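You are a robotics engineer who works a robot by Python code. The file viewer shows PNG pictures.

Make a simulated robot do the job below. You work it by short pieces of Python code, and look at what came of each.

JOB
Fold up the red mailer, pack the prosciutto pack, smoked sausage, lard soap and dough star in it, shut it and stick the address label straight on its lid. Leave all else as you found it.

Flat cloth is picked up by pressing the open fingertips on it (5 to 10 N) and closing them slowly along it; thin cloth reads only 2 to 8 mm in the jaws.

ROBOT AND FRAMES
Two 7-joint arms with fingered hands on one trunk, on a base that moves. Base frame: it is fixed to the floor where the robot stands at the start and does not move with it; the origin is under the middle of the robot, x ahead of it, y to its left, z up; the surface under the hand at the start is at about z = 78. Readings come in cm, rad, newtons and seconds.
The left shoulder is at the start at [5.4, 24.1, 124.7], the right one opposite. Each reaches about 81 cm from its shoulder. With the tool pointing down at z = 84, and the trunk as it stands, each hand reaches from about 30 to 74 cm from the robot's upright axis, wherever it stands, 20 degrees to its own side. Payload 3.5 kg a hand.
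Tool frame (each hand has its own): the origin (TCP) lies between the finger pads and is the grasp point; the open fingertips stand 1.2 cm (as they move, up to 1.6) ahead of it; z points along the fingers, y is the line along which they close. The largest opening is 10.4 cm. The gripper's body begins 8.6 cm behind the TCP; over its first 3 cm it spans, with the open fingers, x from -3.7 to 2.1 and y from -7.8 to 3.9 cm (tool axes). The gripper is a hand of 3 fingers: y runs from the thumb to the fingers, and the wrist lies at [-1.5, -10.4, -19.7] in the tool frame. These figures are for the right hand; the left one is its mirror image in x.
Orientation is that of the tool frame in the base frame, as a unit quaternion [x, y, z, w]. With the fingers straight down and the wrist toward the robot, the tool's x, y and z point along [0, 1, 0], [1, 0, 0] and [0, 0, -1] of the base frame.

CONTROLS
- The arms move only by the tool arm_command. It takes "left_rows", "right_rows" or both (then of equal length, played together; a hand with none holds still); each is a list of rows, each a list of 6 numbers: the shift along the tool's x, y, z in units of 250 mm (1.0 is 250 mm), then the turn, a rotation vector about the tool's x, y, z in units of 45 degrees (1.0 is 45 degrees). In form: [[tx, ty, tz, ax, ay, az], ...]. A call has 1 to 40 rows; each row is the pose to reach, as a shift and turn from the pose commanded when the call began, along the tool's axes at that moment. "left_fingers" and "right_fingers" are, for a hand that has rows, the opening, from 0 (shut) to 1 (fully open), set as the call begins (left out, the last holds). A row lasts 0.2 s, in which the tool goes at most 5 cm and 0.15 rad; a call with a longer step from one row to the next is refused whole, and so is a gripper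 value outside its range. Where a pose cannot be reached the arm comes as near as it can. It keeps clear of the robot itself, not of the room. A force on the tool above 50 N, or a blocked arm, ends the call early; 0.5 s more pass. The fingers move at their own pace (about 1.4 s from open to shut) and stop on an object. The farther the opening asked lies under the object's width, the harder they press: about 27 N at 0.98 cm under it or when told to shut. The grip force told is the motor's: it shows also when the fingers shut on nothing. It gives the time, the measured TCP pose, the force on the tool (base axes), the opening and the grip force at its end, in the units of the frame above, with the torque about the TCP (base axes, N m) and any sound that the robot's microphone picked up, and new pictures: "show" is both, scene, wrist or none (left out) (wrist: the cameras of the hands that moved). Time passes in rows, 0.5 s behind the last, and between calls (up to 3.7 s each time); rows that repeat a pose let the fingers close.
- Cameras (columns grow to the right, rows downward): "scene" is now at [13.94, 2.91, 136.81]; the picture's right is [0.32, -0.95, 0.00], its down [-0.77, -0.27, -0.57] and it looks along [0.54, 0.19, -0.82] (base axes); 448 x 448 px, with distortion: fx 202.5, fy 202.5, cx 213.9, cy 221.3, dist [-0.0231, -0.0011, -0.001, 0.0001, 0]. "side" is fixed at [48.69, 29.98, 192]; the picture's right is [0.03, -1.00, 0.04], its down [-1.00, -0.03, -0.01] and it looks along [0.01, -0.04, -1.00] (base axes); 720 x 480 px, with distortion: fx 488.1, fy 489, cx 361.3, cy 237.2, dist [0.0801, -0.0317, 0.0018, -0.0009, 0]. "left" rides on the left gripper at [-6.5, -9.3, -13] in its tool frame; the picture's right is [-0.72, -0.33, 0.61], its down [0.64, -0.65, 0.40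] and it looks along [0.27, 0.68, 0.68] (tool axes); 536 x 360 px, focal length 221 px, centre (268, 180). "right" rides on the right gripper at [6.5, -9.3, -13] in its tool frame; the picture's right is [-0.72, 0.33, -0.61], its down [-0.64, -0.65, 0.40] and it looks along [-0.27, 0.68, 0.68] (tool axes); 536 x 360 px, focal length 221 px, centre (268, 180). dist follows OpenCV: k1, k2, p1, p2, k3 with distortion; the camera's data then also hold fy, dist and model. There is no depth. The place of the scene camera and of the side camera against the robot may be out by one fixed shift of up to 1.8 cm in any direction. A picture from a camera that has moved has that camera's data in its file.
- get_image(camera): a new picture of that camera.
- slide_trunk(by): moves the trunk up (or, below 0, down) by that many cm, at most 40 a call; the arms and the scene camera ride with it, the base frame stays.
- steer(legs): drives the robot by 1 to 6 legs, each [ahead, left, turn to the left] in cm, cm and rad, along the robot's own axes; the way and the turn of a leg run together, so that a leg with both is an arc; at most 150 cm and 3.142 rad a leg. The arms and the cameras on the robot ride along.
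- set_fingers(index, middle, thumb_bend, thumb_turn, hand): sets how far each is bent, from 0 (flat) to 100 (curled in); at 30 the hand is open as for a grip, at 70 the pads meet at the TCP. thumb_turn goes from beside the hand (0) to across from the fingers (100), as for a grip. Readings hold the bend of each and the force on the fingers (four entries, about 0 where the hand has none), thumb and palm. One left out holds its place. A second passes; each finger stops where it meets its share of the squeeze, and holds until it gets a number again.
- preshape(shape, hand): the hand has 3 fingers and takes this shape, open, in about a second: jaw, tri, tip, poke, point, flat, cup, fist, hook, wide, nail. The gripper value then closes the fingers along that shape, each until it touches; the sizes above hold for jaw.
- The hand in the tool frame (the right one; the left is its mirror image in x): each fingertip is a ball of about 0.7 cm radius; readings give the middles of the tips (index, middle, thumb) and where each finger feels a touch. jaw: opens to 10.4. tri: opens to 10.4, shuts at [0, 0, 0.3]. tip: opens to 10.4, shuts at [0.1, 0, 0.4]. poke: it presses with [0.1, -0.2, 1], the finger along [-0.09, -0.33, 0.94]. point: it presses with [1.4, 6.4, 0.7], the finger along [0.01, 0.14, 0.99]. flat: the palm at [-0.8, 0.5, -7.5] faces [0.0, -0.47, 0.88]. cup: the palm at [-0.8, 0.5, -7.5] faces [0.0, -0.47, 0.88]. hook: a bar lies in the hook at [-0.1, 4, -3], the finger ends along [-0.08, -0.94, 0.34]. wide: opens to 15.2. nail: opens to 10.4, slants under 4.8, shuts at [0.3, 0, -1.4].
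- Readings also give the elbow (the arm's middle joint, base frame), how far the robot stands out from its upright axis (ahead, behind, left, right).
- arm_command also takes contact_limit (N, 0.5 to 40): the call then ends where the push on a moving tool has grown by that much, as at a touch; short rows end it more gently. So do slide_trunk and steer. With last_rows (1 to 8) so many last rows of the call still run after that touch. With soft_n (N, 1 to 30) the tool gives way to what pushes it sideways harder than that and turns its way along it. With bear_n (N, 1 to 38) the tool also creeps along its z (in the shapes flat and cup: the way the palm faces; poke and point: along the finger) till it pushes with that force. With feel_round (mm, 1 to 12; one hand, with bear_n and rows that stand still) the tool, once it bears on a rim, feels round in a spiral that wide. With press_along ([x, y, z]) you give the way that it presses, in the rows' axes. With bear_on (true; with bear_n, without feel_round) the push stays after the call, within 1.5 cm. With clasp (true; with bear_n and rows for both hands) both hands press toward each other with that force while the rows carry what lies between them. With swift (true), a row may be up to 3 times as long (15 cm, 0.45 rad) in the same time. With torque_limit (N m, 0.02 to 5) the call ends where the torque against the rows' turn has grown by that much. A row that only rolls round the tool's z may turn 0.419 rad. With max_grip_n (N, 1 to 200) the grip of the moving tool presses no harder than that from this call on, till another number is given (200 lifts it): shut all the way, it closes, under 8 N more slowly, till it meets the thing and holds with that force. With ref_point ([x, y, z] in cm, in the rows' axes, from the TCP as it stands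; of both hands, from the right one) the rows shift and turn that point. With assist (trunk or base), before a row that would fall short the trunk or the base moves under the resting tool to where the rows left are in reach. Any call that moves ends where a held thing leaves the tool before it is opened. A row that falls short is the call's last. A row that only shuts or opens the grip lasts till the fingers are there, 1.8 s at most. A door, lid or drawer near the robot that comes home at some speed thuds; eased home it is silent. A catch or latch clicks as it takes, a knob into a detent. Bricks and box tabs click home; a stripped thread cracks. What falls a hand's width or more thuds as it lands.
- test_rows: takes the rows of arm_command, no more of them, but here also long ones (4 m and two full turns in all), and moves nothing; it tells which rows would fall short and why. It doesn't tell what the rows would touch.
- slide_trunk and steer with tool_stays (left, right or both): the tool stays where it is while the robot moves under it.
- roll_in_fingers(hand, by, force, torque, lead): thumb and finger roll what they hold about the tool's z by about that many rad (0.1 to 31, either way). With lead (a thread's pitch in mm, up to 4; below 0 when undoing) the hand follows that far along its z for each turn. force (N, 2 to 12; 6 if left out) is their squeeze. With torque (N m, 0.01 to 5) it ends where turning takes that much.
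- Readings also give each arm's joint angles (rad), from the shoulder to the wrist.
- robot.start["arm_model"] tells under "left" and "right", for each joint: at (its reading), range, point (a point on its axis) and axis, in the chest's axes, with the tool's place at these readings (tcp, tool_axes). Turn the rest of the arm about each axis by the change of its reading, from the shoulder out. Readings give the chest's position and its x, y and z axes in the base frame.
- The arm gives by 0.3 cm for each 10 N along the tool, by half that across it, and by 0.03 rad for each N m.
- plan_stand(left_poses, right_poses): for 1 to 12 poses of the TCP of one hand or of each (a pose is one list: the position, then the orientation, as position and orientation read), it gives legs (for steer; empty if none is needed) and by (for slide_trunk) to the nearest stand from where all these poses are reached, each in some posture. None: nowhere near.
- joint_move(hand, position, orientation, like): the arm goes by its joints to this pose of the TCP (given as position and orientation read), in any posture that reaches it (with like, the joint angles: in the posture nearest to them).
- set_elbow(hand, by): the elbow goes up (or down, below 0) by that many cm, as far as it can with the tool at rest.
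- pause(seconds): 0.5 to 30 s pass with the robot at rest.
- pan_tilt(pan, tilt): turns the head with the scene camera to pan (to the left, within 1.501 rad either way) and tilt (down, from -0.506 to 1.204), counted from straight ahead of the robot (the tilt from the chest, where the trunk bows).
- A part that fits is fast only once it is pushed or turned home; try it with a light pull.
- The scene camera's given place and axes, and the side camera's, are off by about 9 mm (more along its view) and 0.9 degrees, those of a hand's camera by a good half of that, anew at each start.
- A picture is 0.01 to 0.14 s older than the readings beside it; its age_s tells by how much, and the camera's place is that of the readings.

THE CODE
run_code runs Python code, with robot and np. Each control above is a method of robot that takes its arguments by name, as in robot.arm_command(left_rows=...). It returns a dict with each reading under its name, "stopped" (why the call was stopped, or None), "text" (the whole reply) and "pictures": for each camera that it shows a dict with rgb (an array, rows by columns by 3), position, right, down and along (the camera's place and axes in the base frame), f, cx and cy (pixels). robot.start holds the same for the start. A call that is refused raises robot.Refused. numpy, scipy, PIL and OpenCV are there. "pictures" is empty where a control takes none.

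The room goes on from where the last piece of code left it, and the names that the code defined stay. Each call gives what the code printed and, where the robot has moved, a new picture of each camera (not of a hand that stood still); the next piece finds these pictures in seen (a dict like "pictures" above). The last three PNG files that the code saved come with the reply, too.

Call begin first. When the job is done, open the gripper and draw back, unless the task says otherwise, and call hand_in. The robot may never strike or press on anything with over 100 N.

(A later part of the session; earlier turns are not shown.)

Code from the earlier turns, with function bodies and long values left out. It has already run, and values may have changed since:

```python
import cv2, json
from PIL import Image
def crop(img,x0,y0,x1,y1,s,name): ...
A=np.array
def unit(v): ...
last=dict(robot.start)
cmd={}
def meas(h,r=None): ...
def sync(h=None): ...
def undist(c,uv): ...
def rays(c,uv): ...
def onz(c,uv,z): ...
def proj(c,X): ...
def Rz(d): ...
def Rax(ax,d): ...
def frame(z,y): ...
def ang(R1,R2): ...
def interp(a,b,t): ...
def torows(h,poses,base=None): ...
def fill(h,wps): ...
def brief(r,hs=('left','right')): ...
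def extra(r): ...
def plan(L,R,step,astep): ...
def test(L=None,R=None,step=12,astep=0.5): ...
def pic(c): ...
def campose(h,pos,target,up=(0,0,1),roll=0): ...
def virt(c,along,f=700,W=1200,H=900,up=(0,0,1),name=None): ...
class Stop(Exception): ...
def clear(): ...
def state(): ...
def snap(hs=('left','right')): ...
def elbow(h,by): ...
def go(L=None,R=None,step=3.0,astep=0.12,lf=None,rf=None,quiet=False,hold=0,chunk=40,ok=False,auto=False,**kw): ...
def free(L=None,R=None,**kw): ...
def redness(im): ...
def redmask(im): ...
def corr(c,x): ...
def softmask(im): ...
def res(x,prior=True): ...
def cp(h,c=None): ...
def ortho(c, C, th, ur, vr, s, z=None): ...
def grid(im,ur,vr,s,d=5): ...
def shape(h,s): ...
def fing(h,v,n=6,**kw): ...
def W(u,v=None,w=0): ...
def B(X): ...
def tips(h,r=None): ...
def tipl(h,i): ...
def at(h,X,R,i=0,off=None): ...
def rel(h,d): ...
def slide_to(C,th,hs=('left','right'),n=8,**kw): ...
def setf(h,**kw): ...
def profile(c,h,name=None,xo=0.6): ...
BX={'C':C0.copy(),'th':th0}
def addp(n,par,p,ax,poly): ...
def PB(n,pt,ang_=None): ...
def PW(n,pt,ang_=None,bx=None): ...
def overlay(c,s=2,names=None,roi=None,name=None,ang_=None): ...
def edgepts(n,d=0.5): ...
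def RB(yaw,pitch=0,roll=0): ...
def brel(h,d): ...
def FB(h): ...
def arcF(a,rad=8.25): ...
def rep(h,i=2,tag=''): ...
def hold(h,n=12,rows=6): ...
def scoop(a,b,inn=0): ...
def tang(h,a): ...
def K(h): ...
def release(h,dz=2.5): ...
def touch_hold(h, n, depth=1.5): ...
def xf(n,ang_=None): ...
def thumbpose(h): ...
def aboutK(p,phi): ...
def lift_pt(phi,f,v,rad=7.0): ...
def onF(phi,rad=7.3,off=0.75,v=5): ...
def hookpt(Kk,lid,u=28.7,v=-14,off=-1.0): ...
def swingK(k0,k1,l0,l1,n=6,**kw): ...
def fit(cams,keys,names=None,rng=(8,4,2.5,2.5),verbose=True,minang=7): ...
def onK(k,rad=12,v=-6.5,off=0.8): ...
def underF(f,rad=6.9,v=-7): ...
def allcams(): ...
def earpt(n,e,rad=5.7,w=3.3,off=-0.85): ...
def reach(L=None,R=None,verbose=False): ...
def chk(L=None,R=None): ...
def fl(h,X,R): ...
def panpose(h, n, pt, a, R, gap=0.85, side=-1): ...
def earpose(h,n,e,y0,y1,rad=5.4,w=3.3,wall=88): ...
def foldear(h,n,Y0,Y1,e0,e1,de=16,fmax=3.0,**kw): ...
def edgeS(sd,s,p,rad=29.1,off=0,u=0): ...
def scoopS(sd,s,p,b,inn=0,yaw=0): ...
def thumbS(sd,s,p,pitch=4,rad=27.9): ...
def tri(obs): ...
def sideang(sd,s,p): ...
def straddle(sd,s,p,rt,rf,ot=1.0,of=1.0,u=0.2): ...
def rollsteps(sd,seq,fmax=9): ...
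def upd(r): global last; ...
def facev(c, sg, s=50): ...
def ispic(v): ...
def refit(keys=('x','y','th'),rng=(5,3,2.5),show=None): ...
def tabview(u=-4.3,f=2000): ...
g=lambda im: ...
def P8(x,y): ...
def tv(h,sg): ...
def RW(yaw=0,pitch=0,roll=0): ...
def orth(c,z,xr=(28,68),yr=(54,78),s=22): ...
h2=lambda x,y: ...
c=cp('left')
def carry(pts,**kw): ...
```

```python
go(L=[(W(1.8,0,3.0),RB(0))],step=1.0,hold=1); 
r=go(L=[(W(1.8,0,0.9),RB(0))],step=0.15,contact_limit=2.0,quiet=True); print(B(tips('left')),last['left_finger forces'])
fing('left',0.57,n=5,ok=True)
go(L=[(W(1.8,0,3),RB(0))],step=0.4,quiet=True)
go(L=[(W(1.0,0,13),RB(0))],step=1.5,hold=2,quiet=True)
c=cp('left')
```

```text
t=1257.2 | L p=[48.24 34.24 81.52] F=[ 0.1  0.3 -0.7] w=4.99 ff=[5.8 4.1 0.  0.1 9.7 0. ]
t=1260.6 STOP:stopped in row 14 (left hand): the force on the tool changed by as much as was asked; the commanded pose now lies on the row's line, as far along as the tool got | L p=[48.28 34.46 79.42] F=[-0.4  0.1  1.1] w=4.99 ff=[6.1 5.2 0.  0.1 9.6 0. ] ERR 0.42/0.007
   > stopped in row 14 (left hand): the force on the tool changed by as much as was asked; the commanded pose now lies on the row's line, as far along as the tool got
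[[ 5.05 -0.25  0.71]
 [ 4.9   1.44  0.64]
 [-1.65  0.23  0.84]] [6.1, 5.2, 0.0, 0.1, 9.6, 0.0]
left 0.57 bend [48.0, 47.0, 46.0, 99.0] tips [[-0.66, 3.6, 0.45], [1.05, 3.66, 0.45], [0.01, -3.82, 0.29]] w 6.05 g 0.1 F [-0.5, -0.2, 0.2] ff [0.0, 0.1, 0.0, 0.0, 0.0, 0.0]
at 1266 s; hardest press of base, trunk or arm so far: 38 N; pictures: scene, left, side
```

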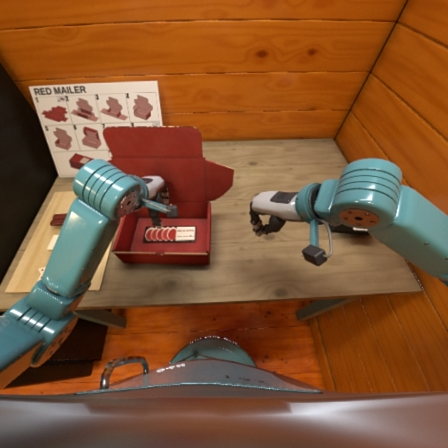

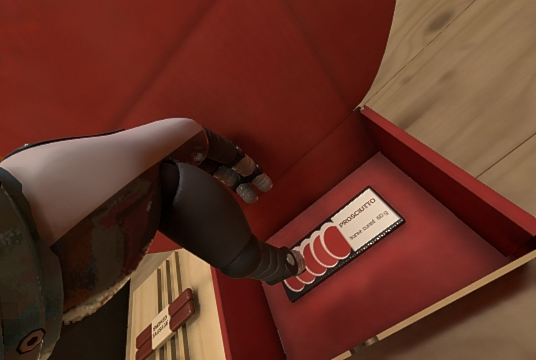

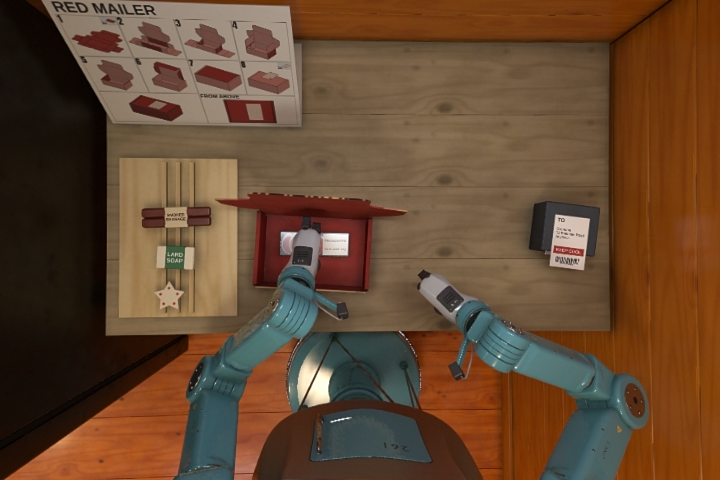

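```python
fing('left',0.54,n=3)
carry([(W(-1,10,14),RB(0)),(A([46,62,92.]),RW(0)),(A([53.45,65.15,86.]),RW(3.3))])
go(L=[(A([53.45,65.15,83.3]),RW(3.3))],step=0.8,hold=3)
c=cp('left'); Image.fromarray(np.hstack([orth(c,81,xr=(42,60),yr=(54,76),s=36)])).save('b.png'); print(tips('left'))
```

```text
left 0.54 bend [49.0, 48.0, 48.0, 100.0] tips [[-0.62, 3.46, 0.4], [1.11, 3.45, 0.42], [0.01, -3.6, 0.32]] w 5.54 g 0.1 F [-0.1, 0.4, 0.4] ff [0.0, 0.0, 0.0, 0.1, 0.1, 0.0]
t=1275.1 | L p=[53.52 64.95 83.28] F=[ 0.3 -0.2 -0.2] w=5.55 ff=[0.  0.  0.  0.  0.1 0. ]
[[57.04 64.5  82.96]
 [56.91 66.23 82.87]
 [49.92 64.78 82.95]]
at 1275 s; hardest press of base, trunk or arm so far: 38 N; pictures: scene, left, side, b.png
```

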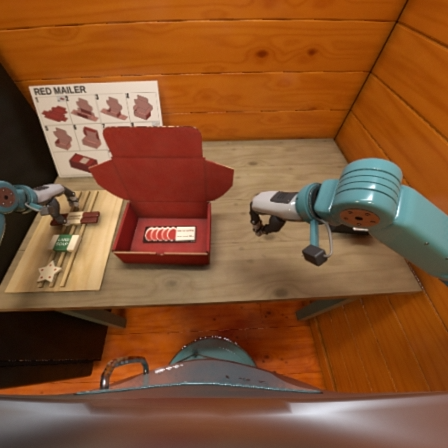

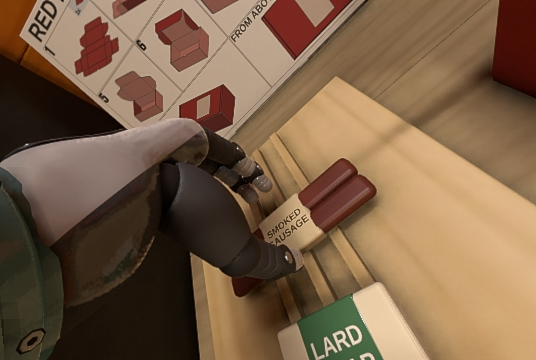

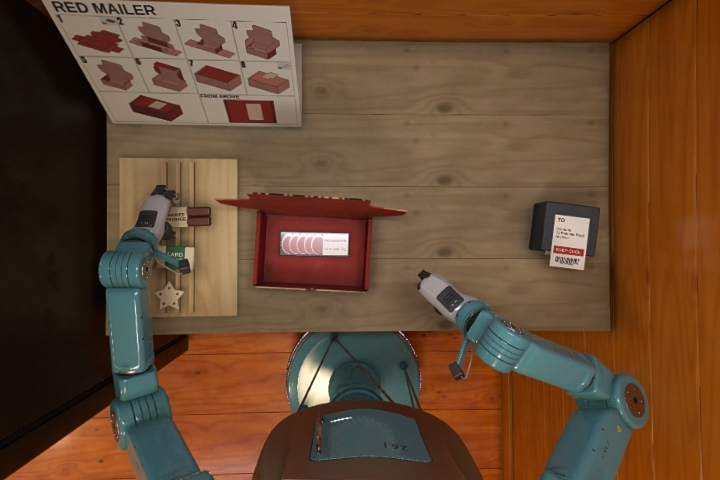

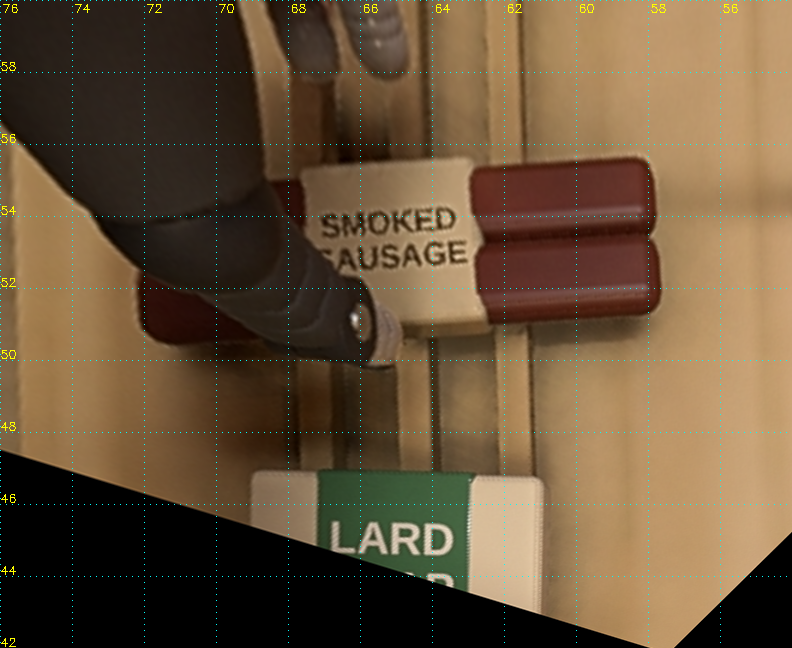

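```python
def pick(P,R,zlow,grip=10):
    r=go(L=[(A([P[0],P[1],zlow+1.2]),R)],step=0.4,quiet=True)
    r=go(L=[(A([P[0],P[1],zlow]),R)],step=0.12,contact_limit=2.0,hold=2,quiet=True)
    print(tips('left').round(2).tolist(),last['left_finger forces'])
    fing('left',0.0,n=10 if grip>=8 else 16,max_grip_n=grip,ok=True)
    print(meas('left')[0],last['left_touch'])
    go(L=[(cmd['left'][0]+[0,0,2],cmd['left'][1])],step=0.4,hold=3,ok=True)
    print(last['left_touch'],last['left_finger forces'])
pick([53.35,65.1],RW(3.3),80.4)
```

```text
t=1278.5 STOP:stopped in row 8 (left hand): the force on the tool changed by as much as was asked; the commanded pose now lies on the row's line, as far along as the tool got | L p=[53.42 64.81 80.79] F=[ 0.2 -0.5 -0.2] w=5.55 ff=[0.  0.1 0.  0.  0.2 0. ] ERR 0.49/0.008
   > stopped in row 8 (left hand): the force on the tool changed by as much as was asked; the commanded pose now lies on the row's line, as far along as the tool got
[[56.94, 64.36, 80.47], [56.81, 66.09, 80.37], [49.82, 64.64, 80.47]] [0.0, 0.1, 0.0, 0.0, 0.2, 0.0]
left 0.0 bend [56.0, 56.0, 55.0, 100.0] tips [[-0.65, 2.46, 0.38], [1.05, 2.53, 0.41], [-0.05, -2.75, 0.29]] w 3.87 g 10.2 F [0.4, 0.5, -0.5] ff [6.4, 2.8, 0.1, 0.0, 9.8, 0.1]
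[53.45 64.9  80.92] [[-0.63, 1.94, 0.35], [1.13, 2.06, 0.4], [0.12, -2.39, 0.26]]
t=1283.4 | L p=[53.32 64.88 82.77] F=[-0.7 -0.4 -0.7] w=3.86 ff=[6.5 2.6 0.  0.  9.2 0. ]
[[-0.59, 1.99, 0.37], [1.11, 2.04, 0.35], [-0.09, -2.31, 0.36]] [6.5, 2.6, 0.0, 0.0, 9.2, 0.0]
at 1283 s; hardest press of base, trunk or arm so far: 38 N; pictures: scene, left, side
```

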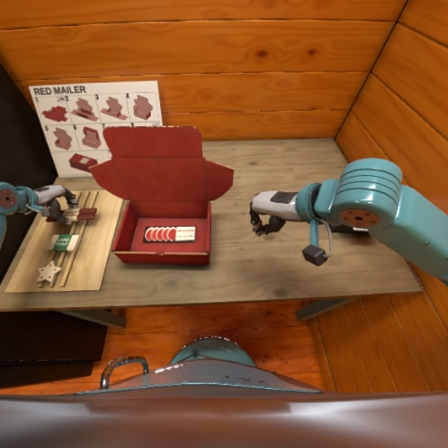

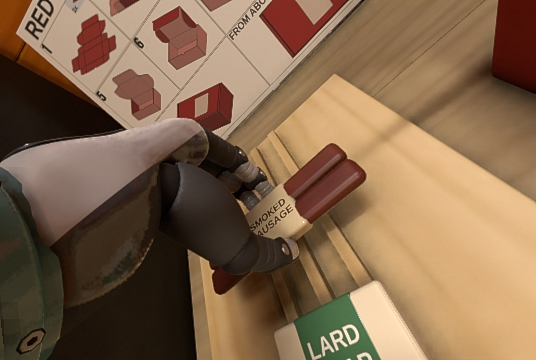

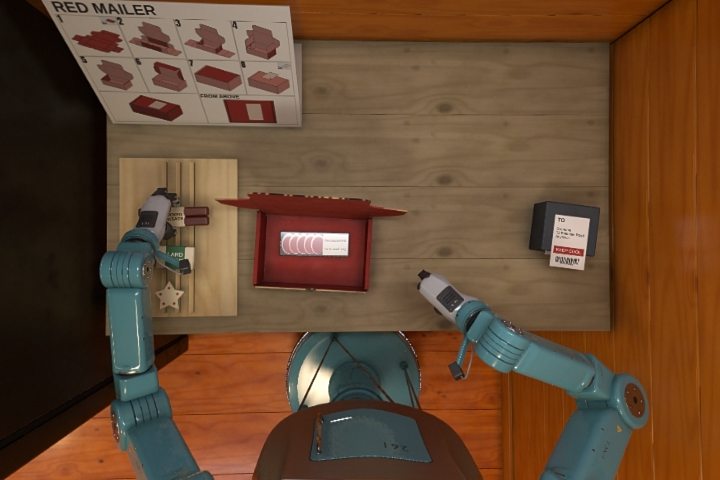

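```python
BX['C'][0]+=0.6
refit(('x','y','th','K','lid'),show='a.png')
s_=cp('side'); pc=B(onz(s_,A([[314.5,244.3]]),79.2))[0]; print(pc)
carry([(A([52,64,88.]),RW(3)),(A([46,62,92.]),RW(0)),(W(0,10,13.5),RB(0)),(W(pc[0],0,12.5),RB(0))])
go(L=[(W(pc[0],0,3.5),RB(0))],step=1.0,hold=1)
r=go(L=[(W(pc[0],0,1.5),RB(0))],step=0.15,contact_limit=2.0,quiet=True); print(B(tips('left')),last['left_finger forces'])
fing('left',0.46,n=5,ok=True)
go(L=[(W(pc[0],0,4.5),RB(0))],step=0.4,quiet=True)
go(L=[(W(0,0,13),RB(0))],step=1.5,hold=2,quiet=True)
```

```text
fit x=47.05(0.1) y=34.48(0.1) th=-1.92(0.3) K=84.93(1.7) lid=3.54(2.3) n 317 med 0.28
[1.08 0.19 0.87]
t=1292.7 | L p=[48.38 34.26 81.89] F=[-0.5 -0.8 -1.1] w=3.83 ff=[6.1 2.7 0.  0.  8.7 0. ]
t=1295.9 STOP:stopped in row 13 (left hand): the force on the tool changed by as much as was asked; the commanded pose now lies on the row's line, as far along as the tool got | L p=[48.19 34.14 80.35] F=[-0.3  0.9  1.1] w=3.83 ff=[6.9 2.8 0.1 0.1 8.9 0. ] ERR 0.53/0.009
   > stopped in row 13 (left hand): the force on the tool changed by as much as was asked; the commanded pose now lies on the row's line, as far along as the tool got
[[ 3.6  -0.64  1.64]
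 [ 3.66  1.06  1.6 ]
 [-1.79 -0.01  1.7 ]] [6.9, 2.8, 0.1, 0.1, 8.9, 0.0]
left 0.46 bend [53.0, 53.0, 51.0, 100.0] tips [[-0.7, 3.02, 0.35], [1.08, 3.06, 0.39], [0.0, -3.35, 0.31]] w 4.72 g 0.0 F [0.3, 0.3, 0.8] ff [0.1, 0.2, 0.0, 0.0, 0.1, 0.1]
at 1301 s; hardest press of base, trunk or arm so far: 38 N; pictures: scene, left, side, a.png
```

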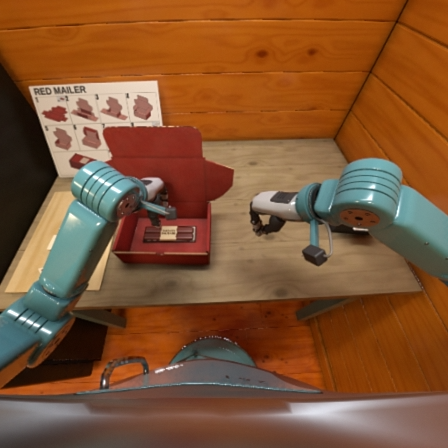

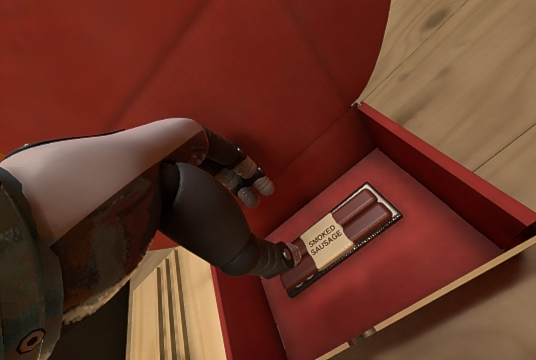

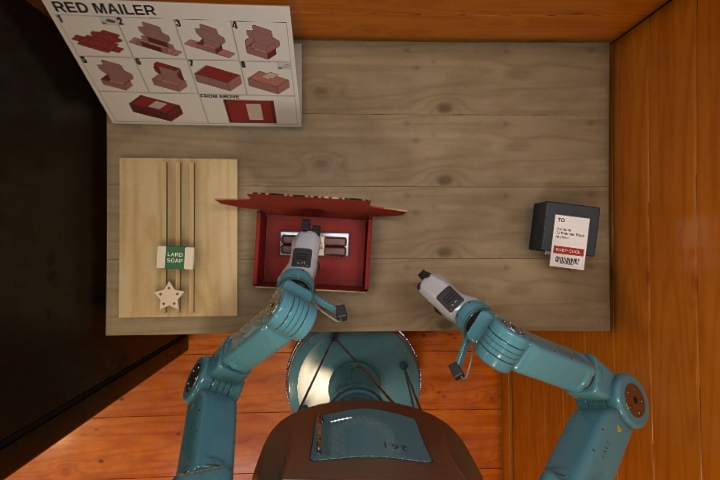

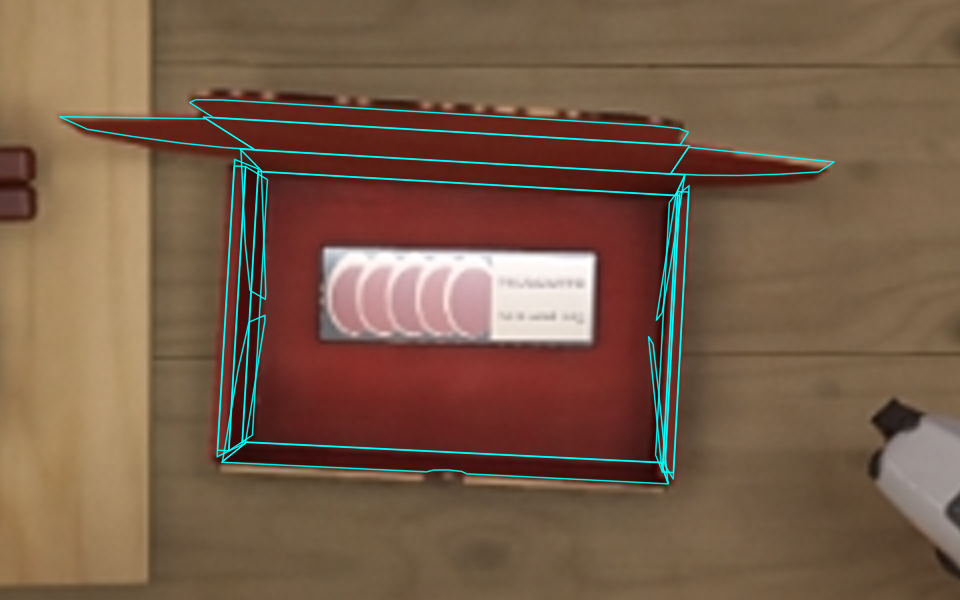

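```python
fing('left',0.58,n=3)
carry([(W(-1,10,14),RB(0)),(A([45,62,91.]),RW(0)),(A([44.5,65.0,86.]),RW(-1))])
go(L=[(A([44.5,65.0,83.6]),RW(-1))],step=0.8,hold=3)
c=cp('left'); Image.fromarray(np.hstack([orth(c,81.5,xr=(33,51),yr=(54,76),s=36)])).save('b.png'); print(tips('left')); state()
```

```text
left 0.58 bend [47.0, 48.0, 48.0, 100.0] tips [[-0.65, 3.68, 0.39], [1.04, 3.6, 0.45], [0.07, -3.81, 0.27]] w 5.77 g 0.1 F [-0.8, -0.3, -0.8] ff [0.0, 0.0, 0.0, 0.0, 0.0, 0.1]
t=1309.8 | L p=[44.74 65.21 83.62] F=[-0.1 -0.1  0.2] w=5.77 ff=[0.  0.  0.1 0.  0.  0.1] ERR 0.32/0.008
[[48.41 64.48 83.25]
 [48.41 66.27 83.25]
 [40.9  65.3  83.24]]
left [44.74 65.21 83.62] z [ 0.01  0.   -1.  ] y [ 1.   -0.02  0.01] elb [6.48, 65.97, 98.19] q [-0.019, 0.698, 0.232, 1.899, 0.726, -1.178, 0.017] jaw 5.77
right [39.86 10.15 94.15] z [ 0.    0.01 -1.  ] y [0.72 0.69 0.01] elb [21.77, -21.75, 103.54] q [0.733, 0.78, -0.789, 2.36, 0.833, -1.395, 0.412] jaw 0.0
clear [7.88 6.92] chest [5.11, 22.05, 121.35]
at 1310 s; hardest press of base, trunk or arm so far: 38 N; pictures: scene, left, side, b.png
```

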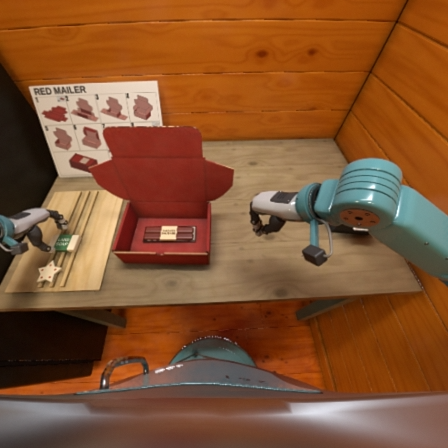

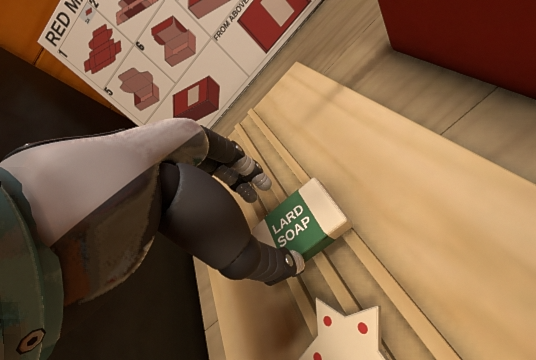

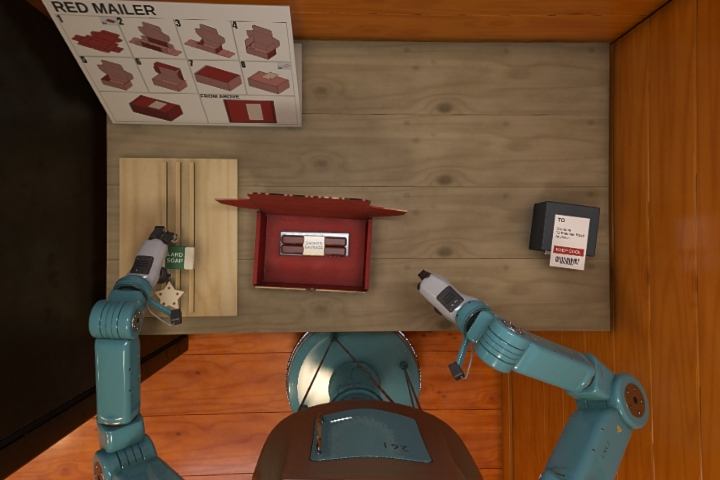

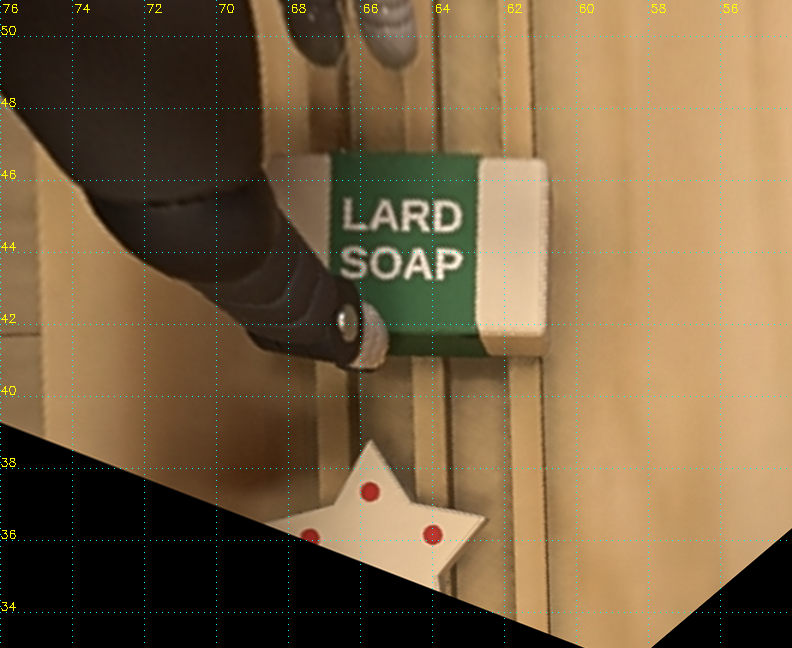

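```python
pick([44.35,64.7],RW(-1),81.0)
dz=meas('left')[0][2]-2-79.75
s_=cp('side'); print(B(onz(s_,A([[314,245]]),80.6))[0],dz)
```

```text
[[48.12, 64.02, 80.75], [48.12, 65.81, 80.75], [40.61, 64.84, 80.74]] [0.0, 0.0, 0.1, 0.0, 0.0, 0.0]
left 0.0 bend [53.0, 53.0, 53.0, 100.0] tips [[-0.56, 2.9, 0.43], [1.15, 2.94, 0.46], [-0.01, -3.07, 0.23]] w 4.34 g 10.1 F [0.6, 0.9, 0.2] ff [6.4, 3.6, 0.0, 0.0, 9.7, 0.0]
[44.47 64.74 81.15] [[-0.54, 2.48, 0.43], [1.08, 2.44, 0.4], [0.03, -2.61, 0.31]]
t=1318.1 | L p=[44.63 64.67 82.96] F=[ 0.5 -0.4 -1.5] w=4.30 ff=[6.3 3.8 0.1 0.  9.9 0.1]
[[-0.57, 2.46, 0.39], [1.11, 2.47, 0.42], [0.02, -2.63, 0.28]] [6.3, 3.8, 0.1, 0.0, 9.9, 0.1]
[0.92 0.22 2.27] 1.2099999999999937
at 1318 s; hardest press of base, trunk or arm so far: 38 N; pictures: scene, left, side
```

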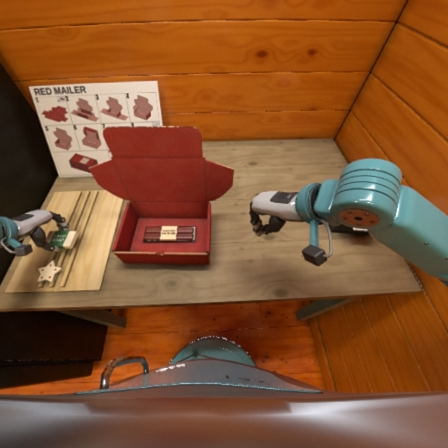

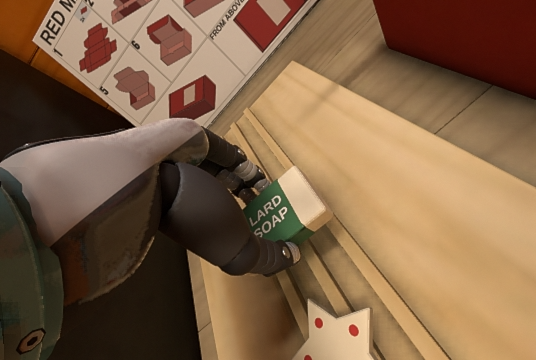

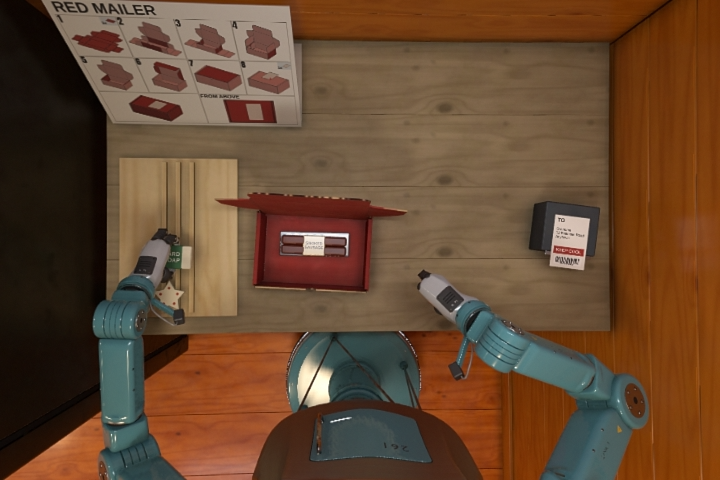

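```python
carry([(A([45,63,89.]),RW(0)),(A([46,58,92.]),RW(0)),(W(0,10,13.5),RB(0)),(W(0.95,3.6,12.5),RB(0))])
go(L=[(W(0.95,3.6,5.0),RB(0))],step=1.0,hold=1)
r=go(L=[(W(0.95,3.6,2.8),RB(0))],step=0.15,contact_limit=2.0,quiet=True); print(B(tips('left')),last['left_finger forces'])
fing('left',0.51,n=5,ok=True)
go(L=[(W(0.95,3.6,6.5),RB(0))],step=0.4,quiet=True)
go(L=[(W(0,4,13),RB(0))],step=1.5,hold=2,quiet=True)
```

```text
t=1325.9 | L p=[48.2  37.89 83.33] F=[ 0.6 -0.2 -1.4] w=4.30 ff=[6.3 3.6 0.  0.  9.8 0. ]
t=1329.0 STOP:stopped in row 13 (left hand): the force on the tool changed by as much as was asked; the commanded pose now lies on the row's line, as far along as the tool got | L p=[48.19 37.72 81.93] F=[-0.4  0.3  1.6] w=4.30 ff=[ 6.3  3.6  0.   0.  10.   0.1] ERR 0.81/0.008
   > stopped in row 13 (left hand): the force on the tool changed by as much as was asked; the commanded pose now lies on the row's line, as far along as the tool got
[[ 3.94  3.    3.18]
 [ 4.07  4.68  3.22]
 [-2.03  3.58  3.36]] [6.3, 3.6, 0.0, 0.0, 10.0, 0.1]
left 0.51 bend [49.0, 49.0, 48.0, 100.0] tips [[-0.54, 3.27, 0.46], [1.14, 3.43, 0.36], [0.06, -3.53, 0.26]] w 5.32 g 0.1 F [0.5, 0.5, -0.1] ff [0.0, 0.0, 0.1, 0.0, 0.0, 0.1]
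at 1334 s; hardest press of base, trunk or arm so far: 38 N; pictures: scene, left, side
```

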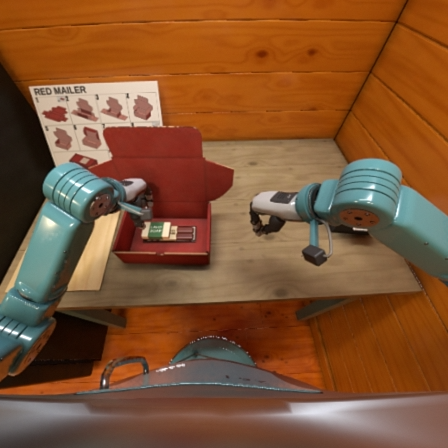

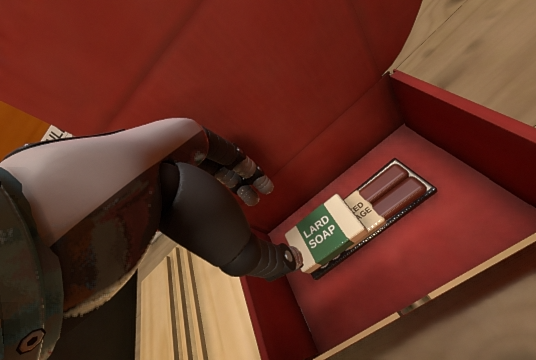

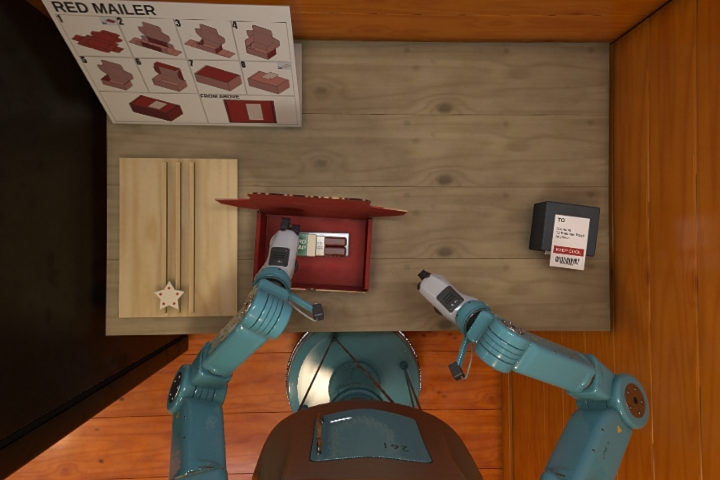

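```python
fing('left',0.66,n=3)
carry([(W(-1,10,14),RB(0)),(A([43,60,91.]),RW(0)),(A([41,65,86.]),RW(0))])
upd(robot.pause(seconds=0.5)); state()
c=cp('left'); print(c['position']); Image.fromarray(np.hstack([orth(c,80.6,xr=(29,43),yr=(58,74),s=50)])).save('b.png')
Image.fromarray(c['rgb']).resize((1072,720),Image.BICUBIC).save('a.png')
for yw in (0,36,72):
    print(yw,reach(L=[(A([36,66,86.]),RW(yw)),(A([36,66,80.4]),RW(yw))]))
```

```text
left 0.66 bend [43.0, 43.0, 43.0, 99.0] tips [[-0.65, 4.11, 0.42], [1.08, 4.12, 0.38], [0.03, -4.2, 0.34]] w 7.13 g 0.0 F [0.6, -0.1, 0.2] ff [0.0, 0.1, 0.1, 0.1, 0.1, 0.0]
left [40.96 65.04 85.93] z [-0.  0. -1.] y [ 1.    0.01 -0.  ] elb [3.3, 66.08, 98.68] q [-0.154, 0.691, 0.363, 2.058, 0.745, -1.25, 0.059] jaw 7.13
right [39.86 10.15 94.15] z [ 0.    0.01 -1.  ] y [0.72 0.69 0.01] elb [21.77, -21.75, 103.54] q [0.731, 0.78, -0.789, 2.36, 0.831, -1.393, 0.412] jaw 0.0
clear [7.88 6.82] chest [5.08, 21.97, 121.4]
[31.19 58.9  98.99]
0 True
36 True
72 True
at 1342 s; hardest press of base, trunk or arm so far: 38 N; pictures: scene, left, side, b.png, a.png
```

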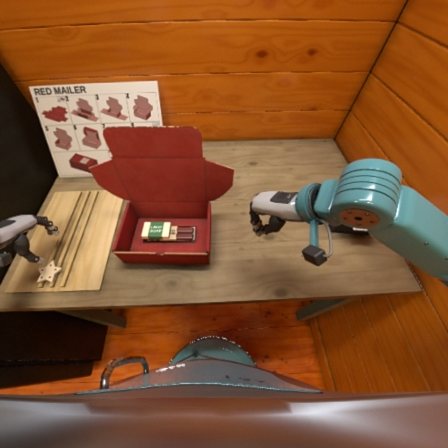

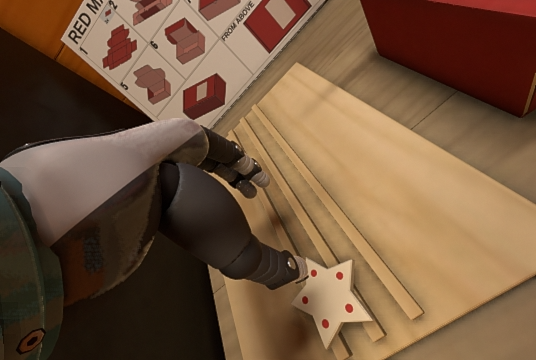

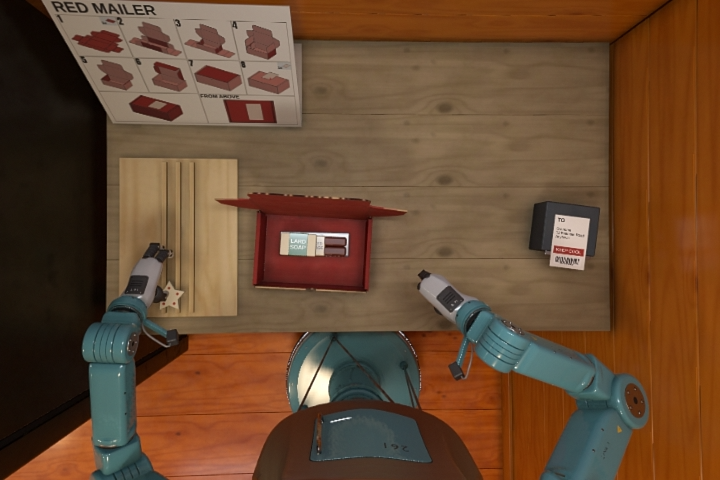

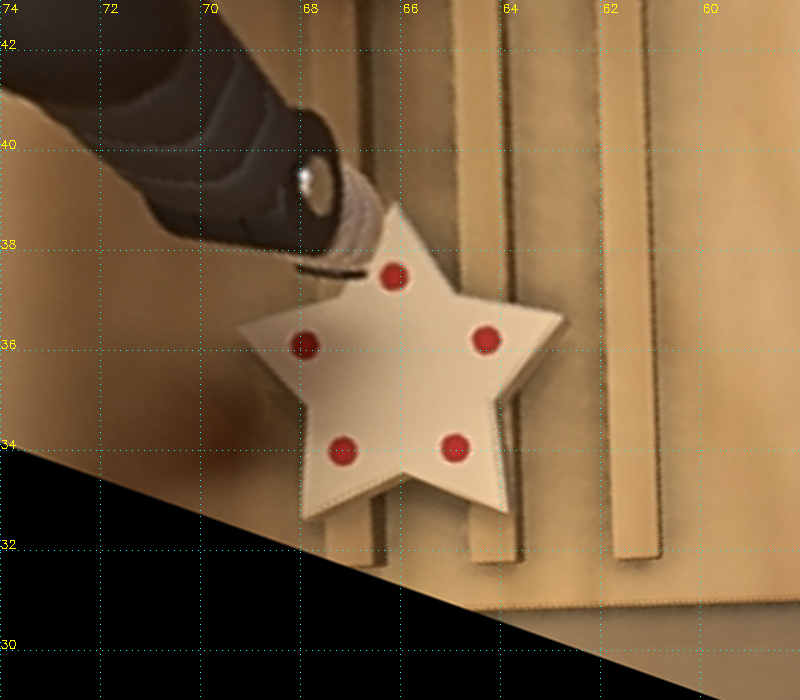

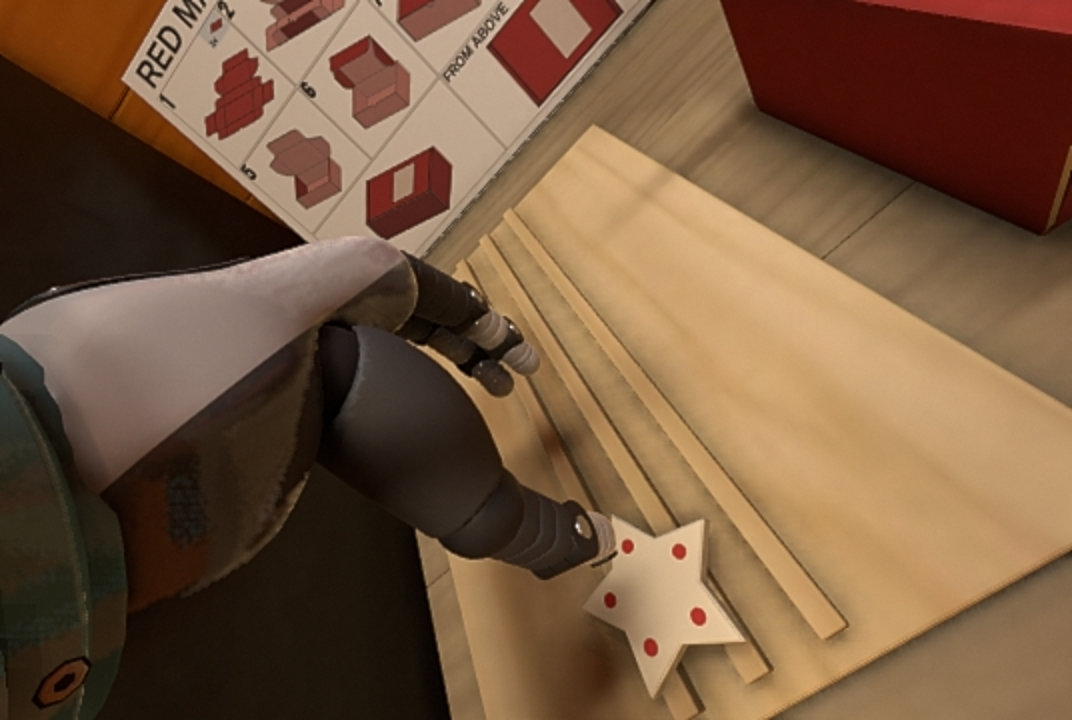

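```python
fing('left',0.56,n=3)
RS=RW(73.5); SC=A([35.5,66.0,0]); PS=SC+0.36*RS[:,1]-0.15*RS[:,0]
free(L=[(A([PS[0],PS[1],86.]),RS)],quiet=True); state()
go(L=[(A([PS[0],PS[1],82.6]),RS)],step=0.8,hold=3); print(tips('left'))
c=cp('left'); print(c['position']); im=orth(c,80.55,xr=(29,43),yr=(58,74),s=50)
for t in tips('left'): cv2.circle(im,(int((74-t[1])*50),int((43-t[0])*50)),35,(0,255,0),1)
Image.fromarray(im).save('b.png')
```

```text
left 0.56 bend [47.0, 48.0, 48.0, 100.0] tips [[-0.57, 3.68, 0.39], [1.1, 3.58, 0.44], [0.02, -3.74, 0.26]] w 5.69 g 0.0 F [0.5, 0.5, -1.0] ff [0.0, 0.1, 0.1, 0.0, 0.0, 0.0]
left [35.83 66.33 85.8 ] z [ 0.   -0.01 -1.  ] y [ 0.29  0.96 -0.01] elb [6.48, 55.48, 92.23] q [0.016, 0.284, 0.257, 2.229, -0.269, -1.868, 0.972] jaw 5.69
right [39.86 10.15 94.15] z [ 0.    0.01 -1.  ] y [0.72 0.69 0.01] elb [21.77, -21.75, 103.54] q [0.731, 0.78, -0.791, 2.36, 0.831, -1.395, 0.412] jaw 0.0
clear [7.98 6.92] chest [5.08, 21.97, 121.4]
t=1349.1 | L p=[35.72 66.38 82.36] F=[ 0.8 -0.3 -0.9] w=5.69 ff=[0.  0.  0.  0.1 0.  0. ]
[[37.32 69.74 81.96]
 [35.69 70.12 81.9 ]
 [34.63 62.8  82.11]]
[38.7  55.3  95.57]
at 1349 s; hardest press of base, trunk or arm so far: 38 N; pictures: scene, left, side, b.png
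```

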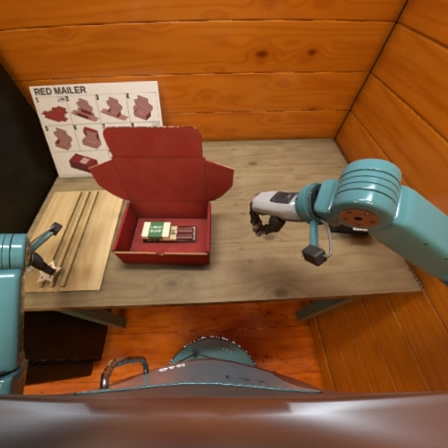

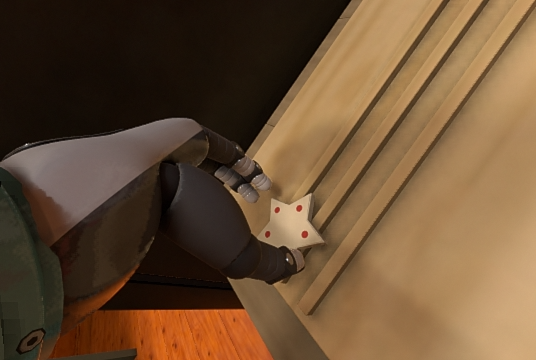

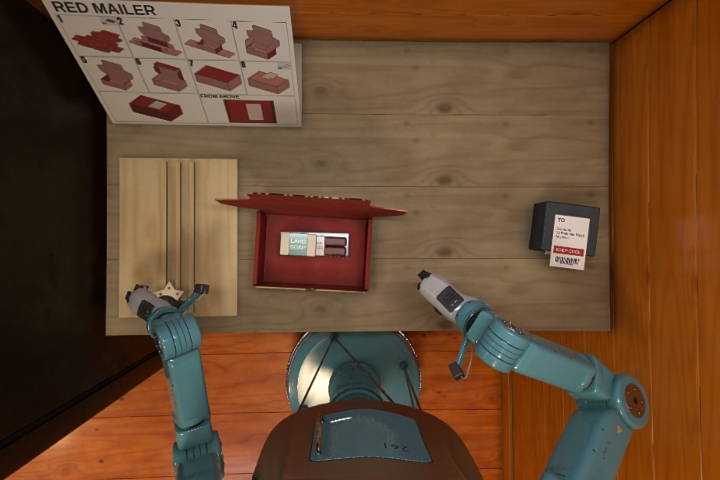

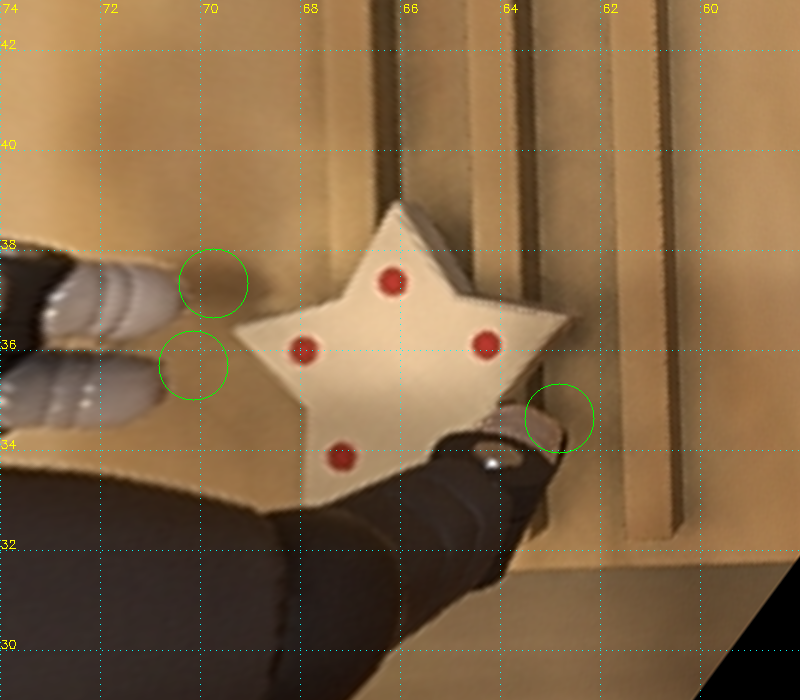

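```python
PS2=PS+A([0.12,0.15,0])
pick(PS2[:2],RS,80.55,grip=4)
c=cp('left'); Image.fromarray(c['rgb'][130:310,180:380]).resize((1000,900),Image.BICUBIC).save('a.png')
```

```text
[[37.41, 69.91, 80.1], [35.79, 70.29, 80.04], [34.72, 62.97, 80.25]] [0.1, 0.0, 0.0, 0.0, 0.0, 0.0]
left 0.0 bend [53.0, 59.0, 52.0, 100.0] tips [[-0.65, 2.89, 0.43], [1.12, 2.13, 0.44], [0.04, -3.32, 0.26]] w 4.09 g 3.8 F [0.0, 0.0, 0.5] ff [2.2, 2.6, 0.1, 0.1, 4.2, 0.0]
[35.81 66.55 80.52] [[-0.18, 2.6, 0.36], [0.77, 1.83, 0.41], [-0.05, -2.65, 0.3]]
t=1358.4 | L p=[35.9  66.57 82.46] F=[-0.7  0.2  0.1] w=4.08 ff=[2.1 2.7 0.1 0.1 4.3 0. ]
[[-0.11, 2.66, 0.48], [0.69, 1.95, 0.37], [-0.01, -2.76, 0.31]] [2.1, 2.7, 0.1, 0.1, 4.3, 0.0]
at 1358 s; hardest press of base, trunk or arm so far: 38 N; pictures: scene, left, side, a.png
```

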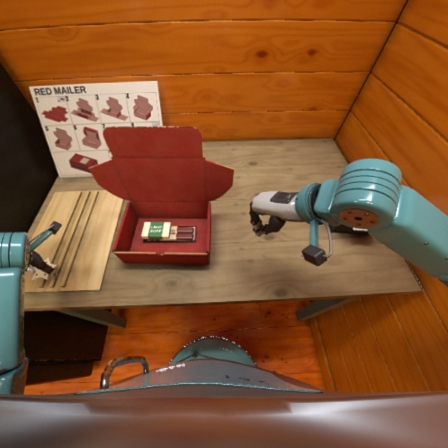

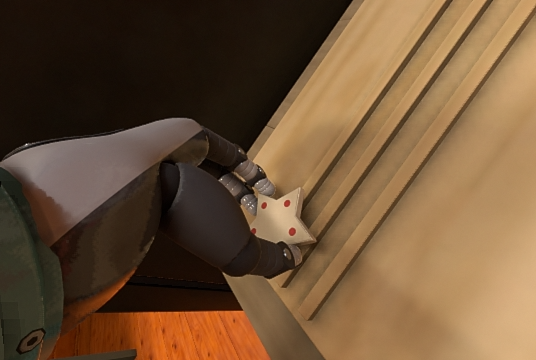

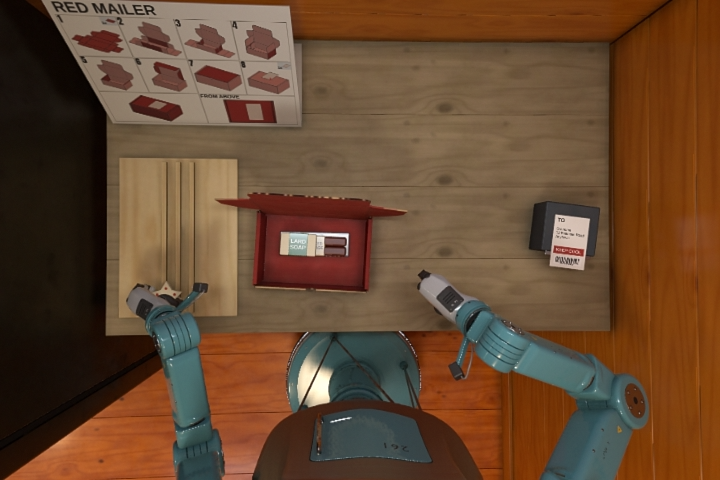

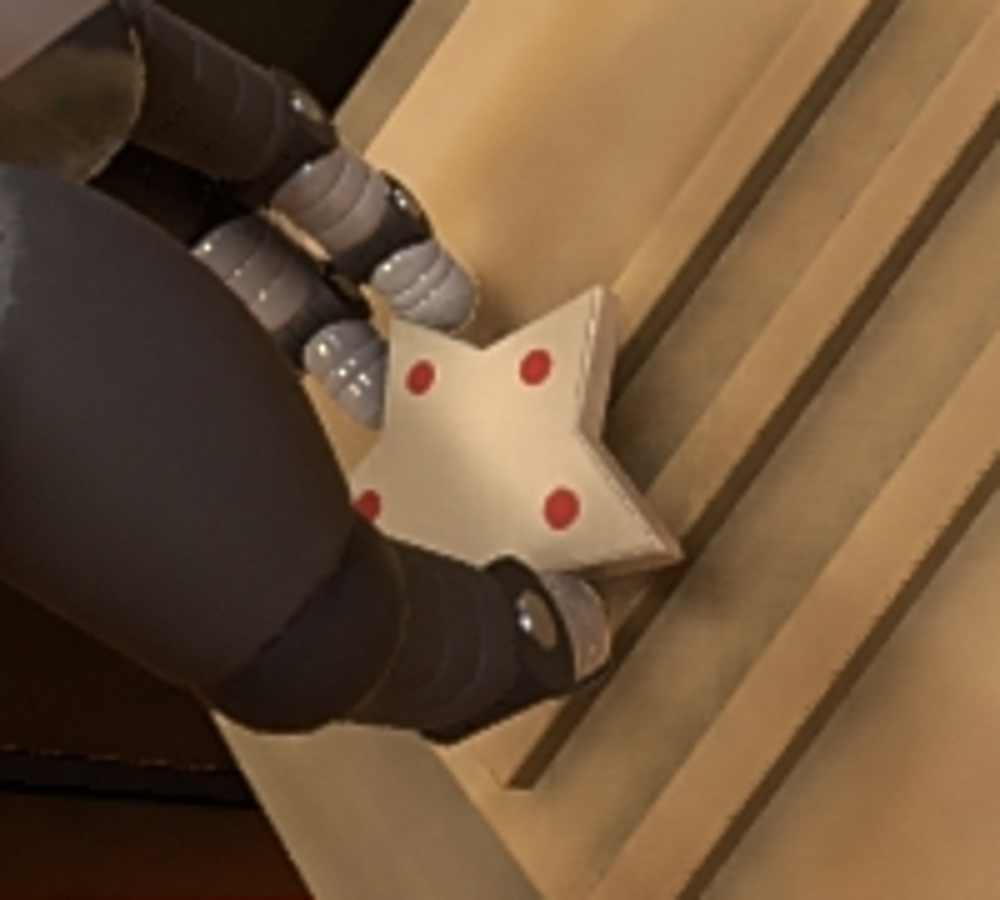

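```python
carry([(A([37,65,88.]),RW(60)),(A([42,61,91.]),RW(0))],astep=0.08)
print(last['left_touch'],last['left_finger forces'])
carry([(W(0,10,13.5),RB(0)),(W(1.45,-4.3,12.5),RB(0))])
go(L=[(W(1.45,-4.3,5.2),RB(0))],step=1.0,hold=3); print(last['left_touch'])
c=cp('left'); Image.fromarray(c['rgb']).resize((1072,720),Image.BICUBIC).save('a.png')
```

```text
[[-0.27, 2.56, 0.39], [0.69, 1.85, 0.46], [-0.06, -2.67, 0.33]] [2.4, 3.0, 0.0, 0.0, 4.2, 0.0]
t=1372.1 | L p=[48.3  29.95 83.59] F=[ 0.1 -0.8 -0.5] w=4.05 ff=[2.5 3.1 0.  0.  4.1 0. ]
[[-0.18, 2.65, 0.36], [0.72, 1.93, 0.4], [0.04, -2.64, 0.33]]
at 1372 s; hardest press of base, trunk or arm so far: 38 N; pictures: scene, left, side, a.png
```

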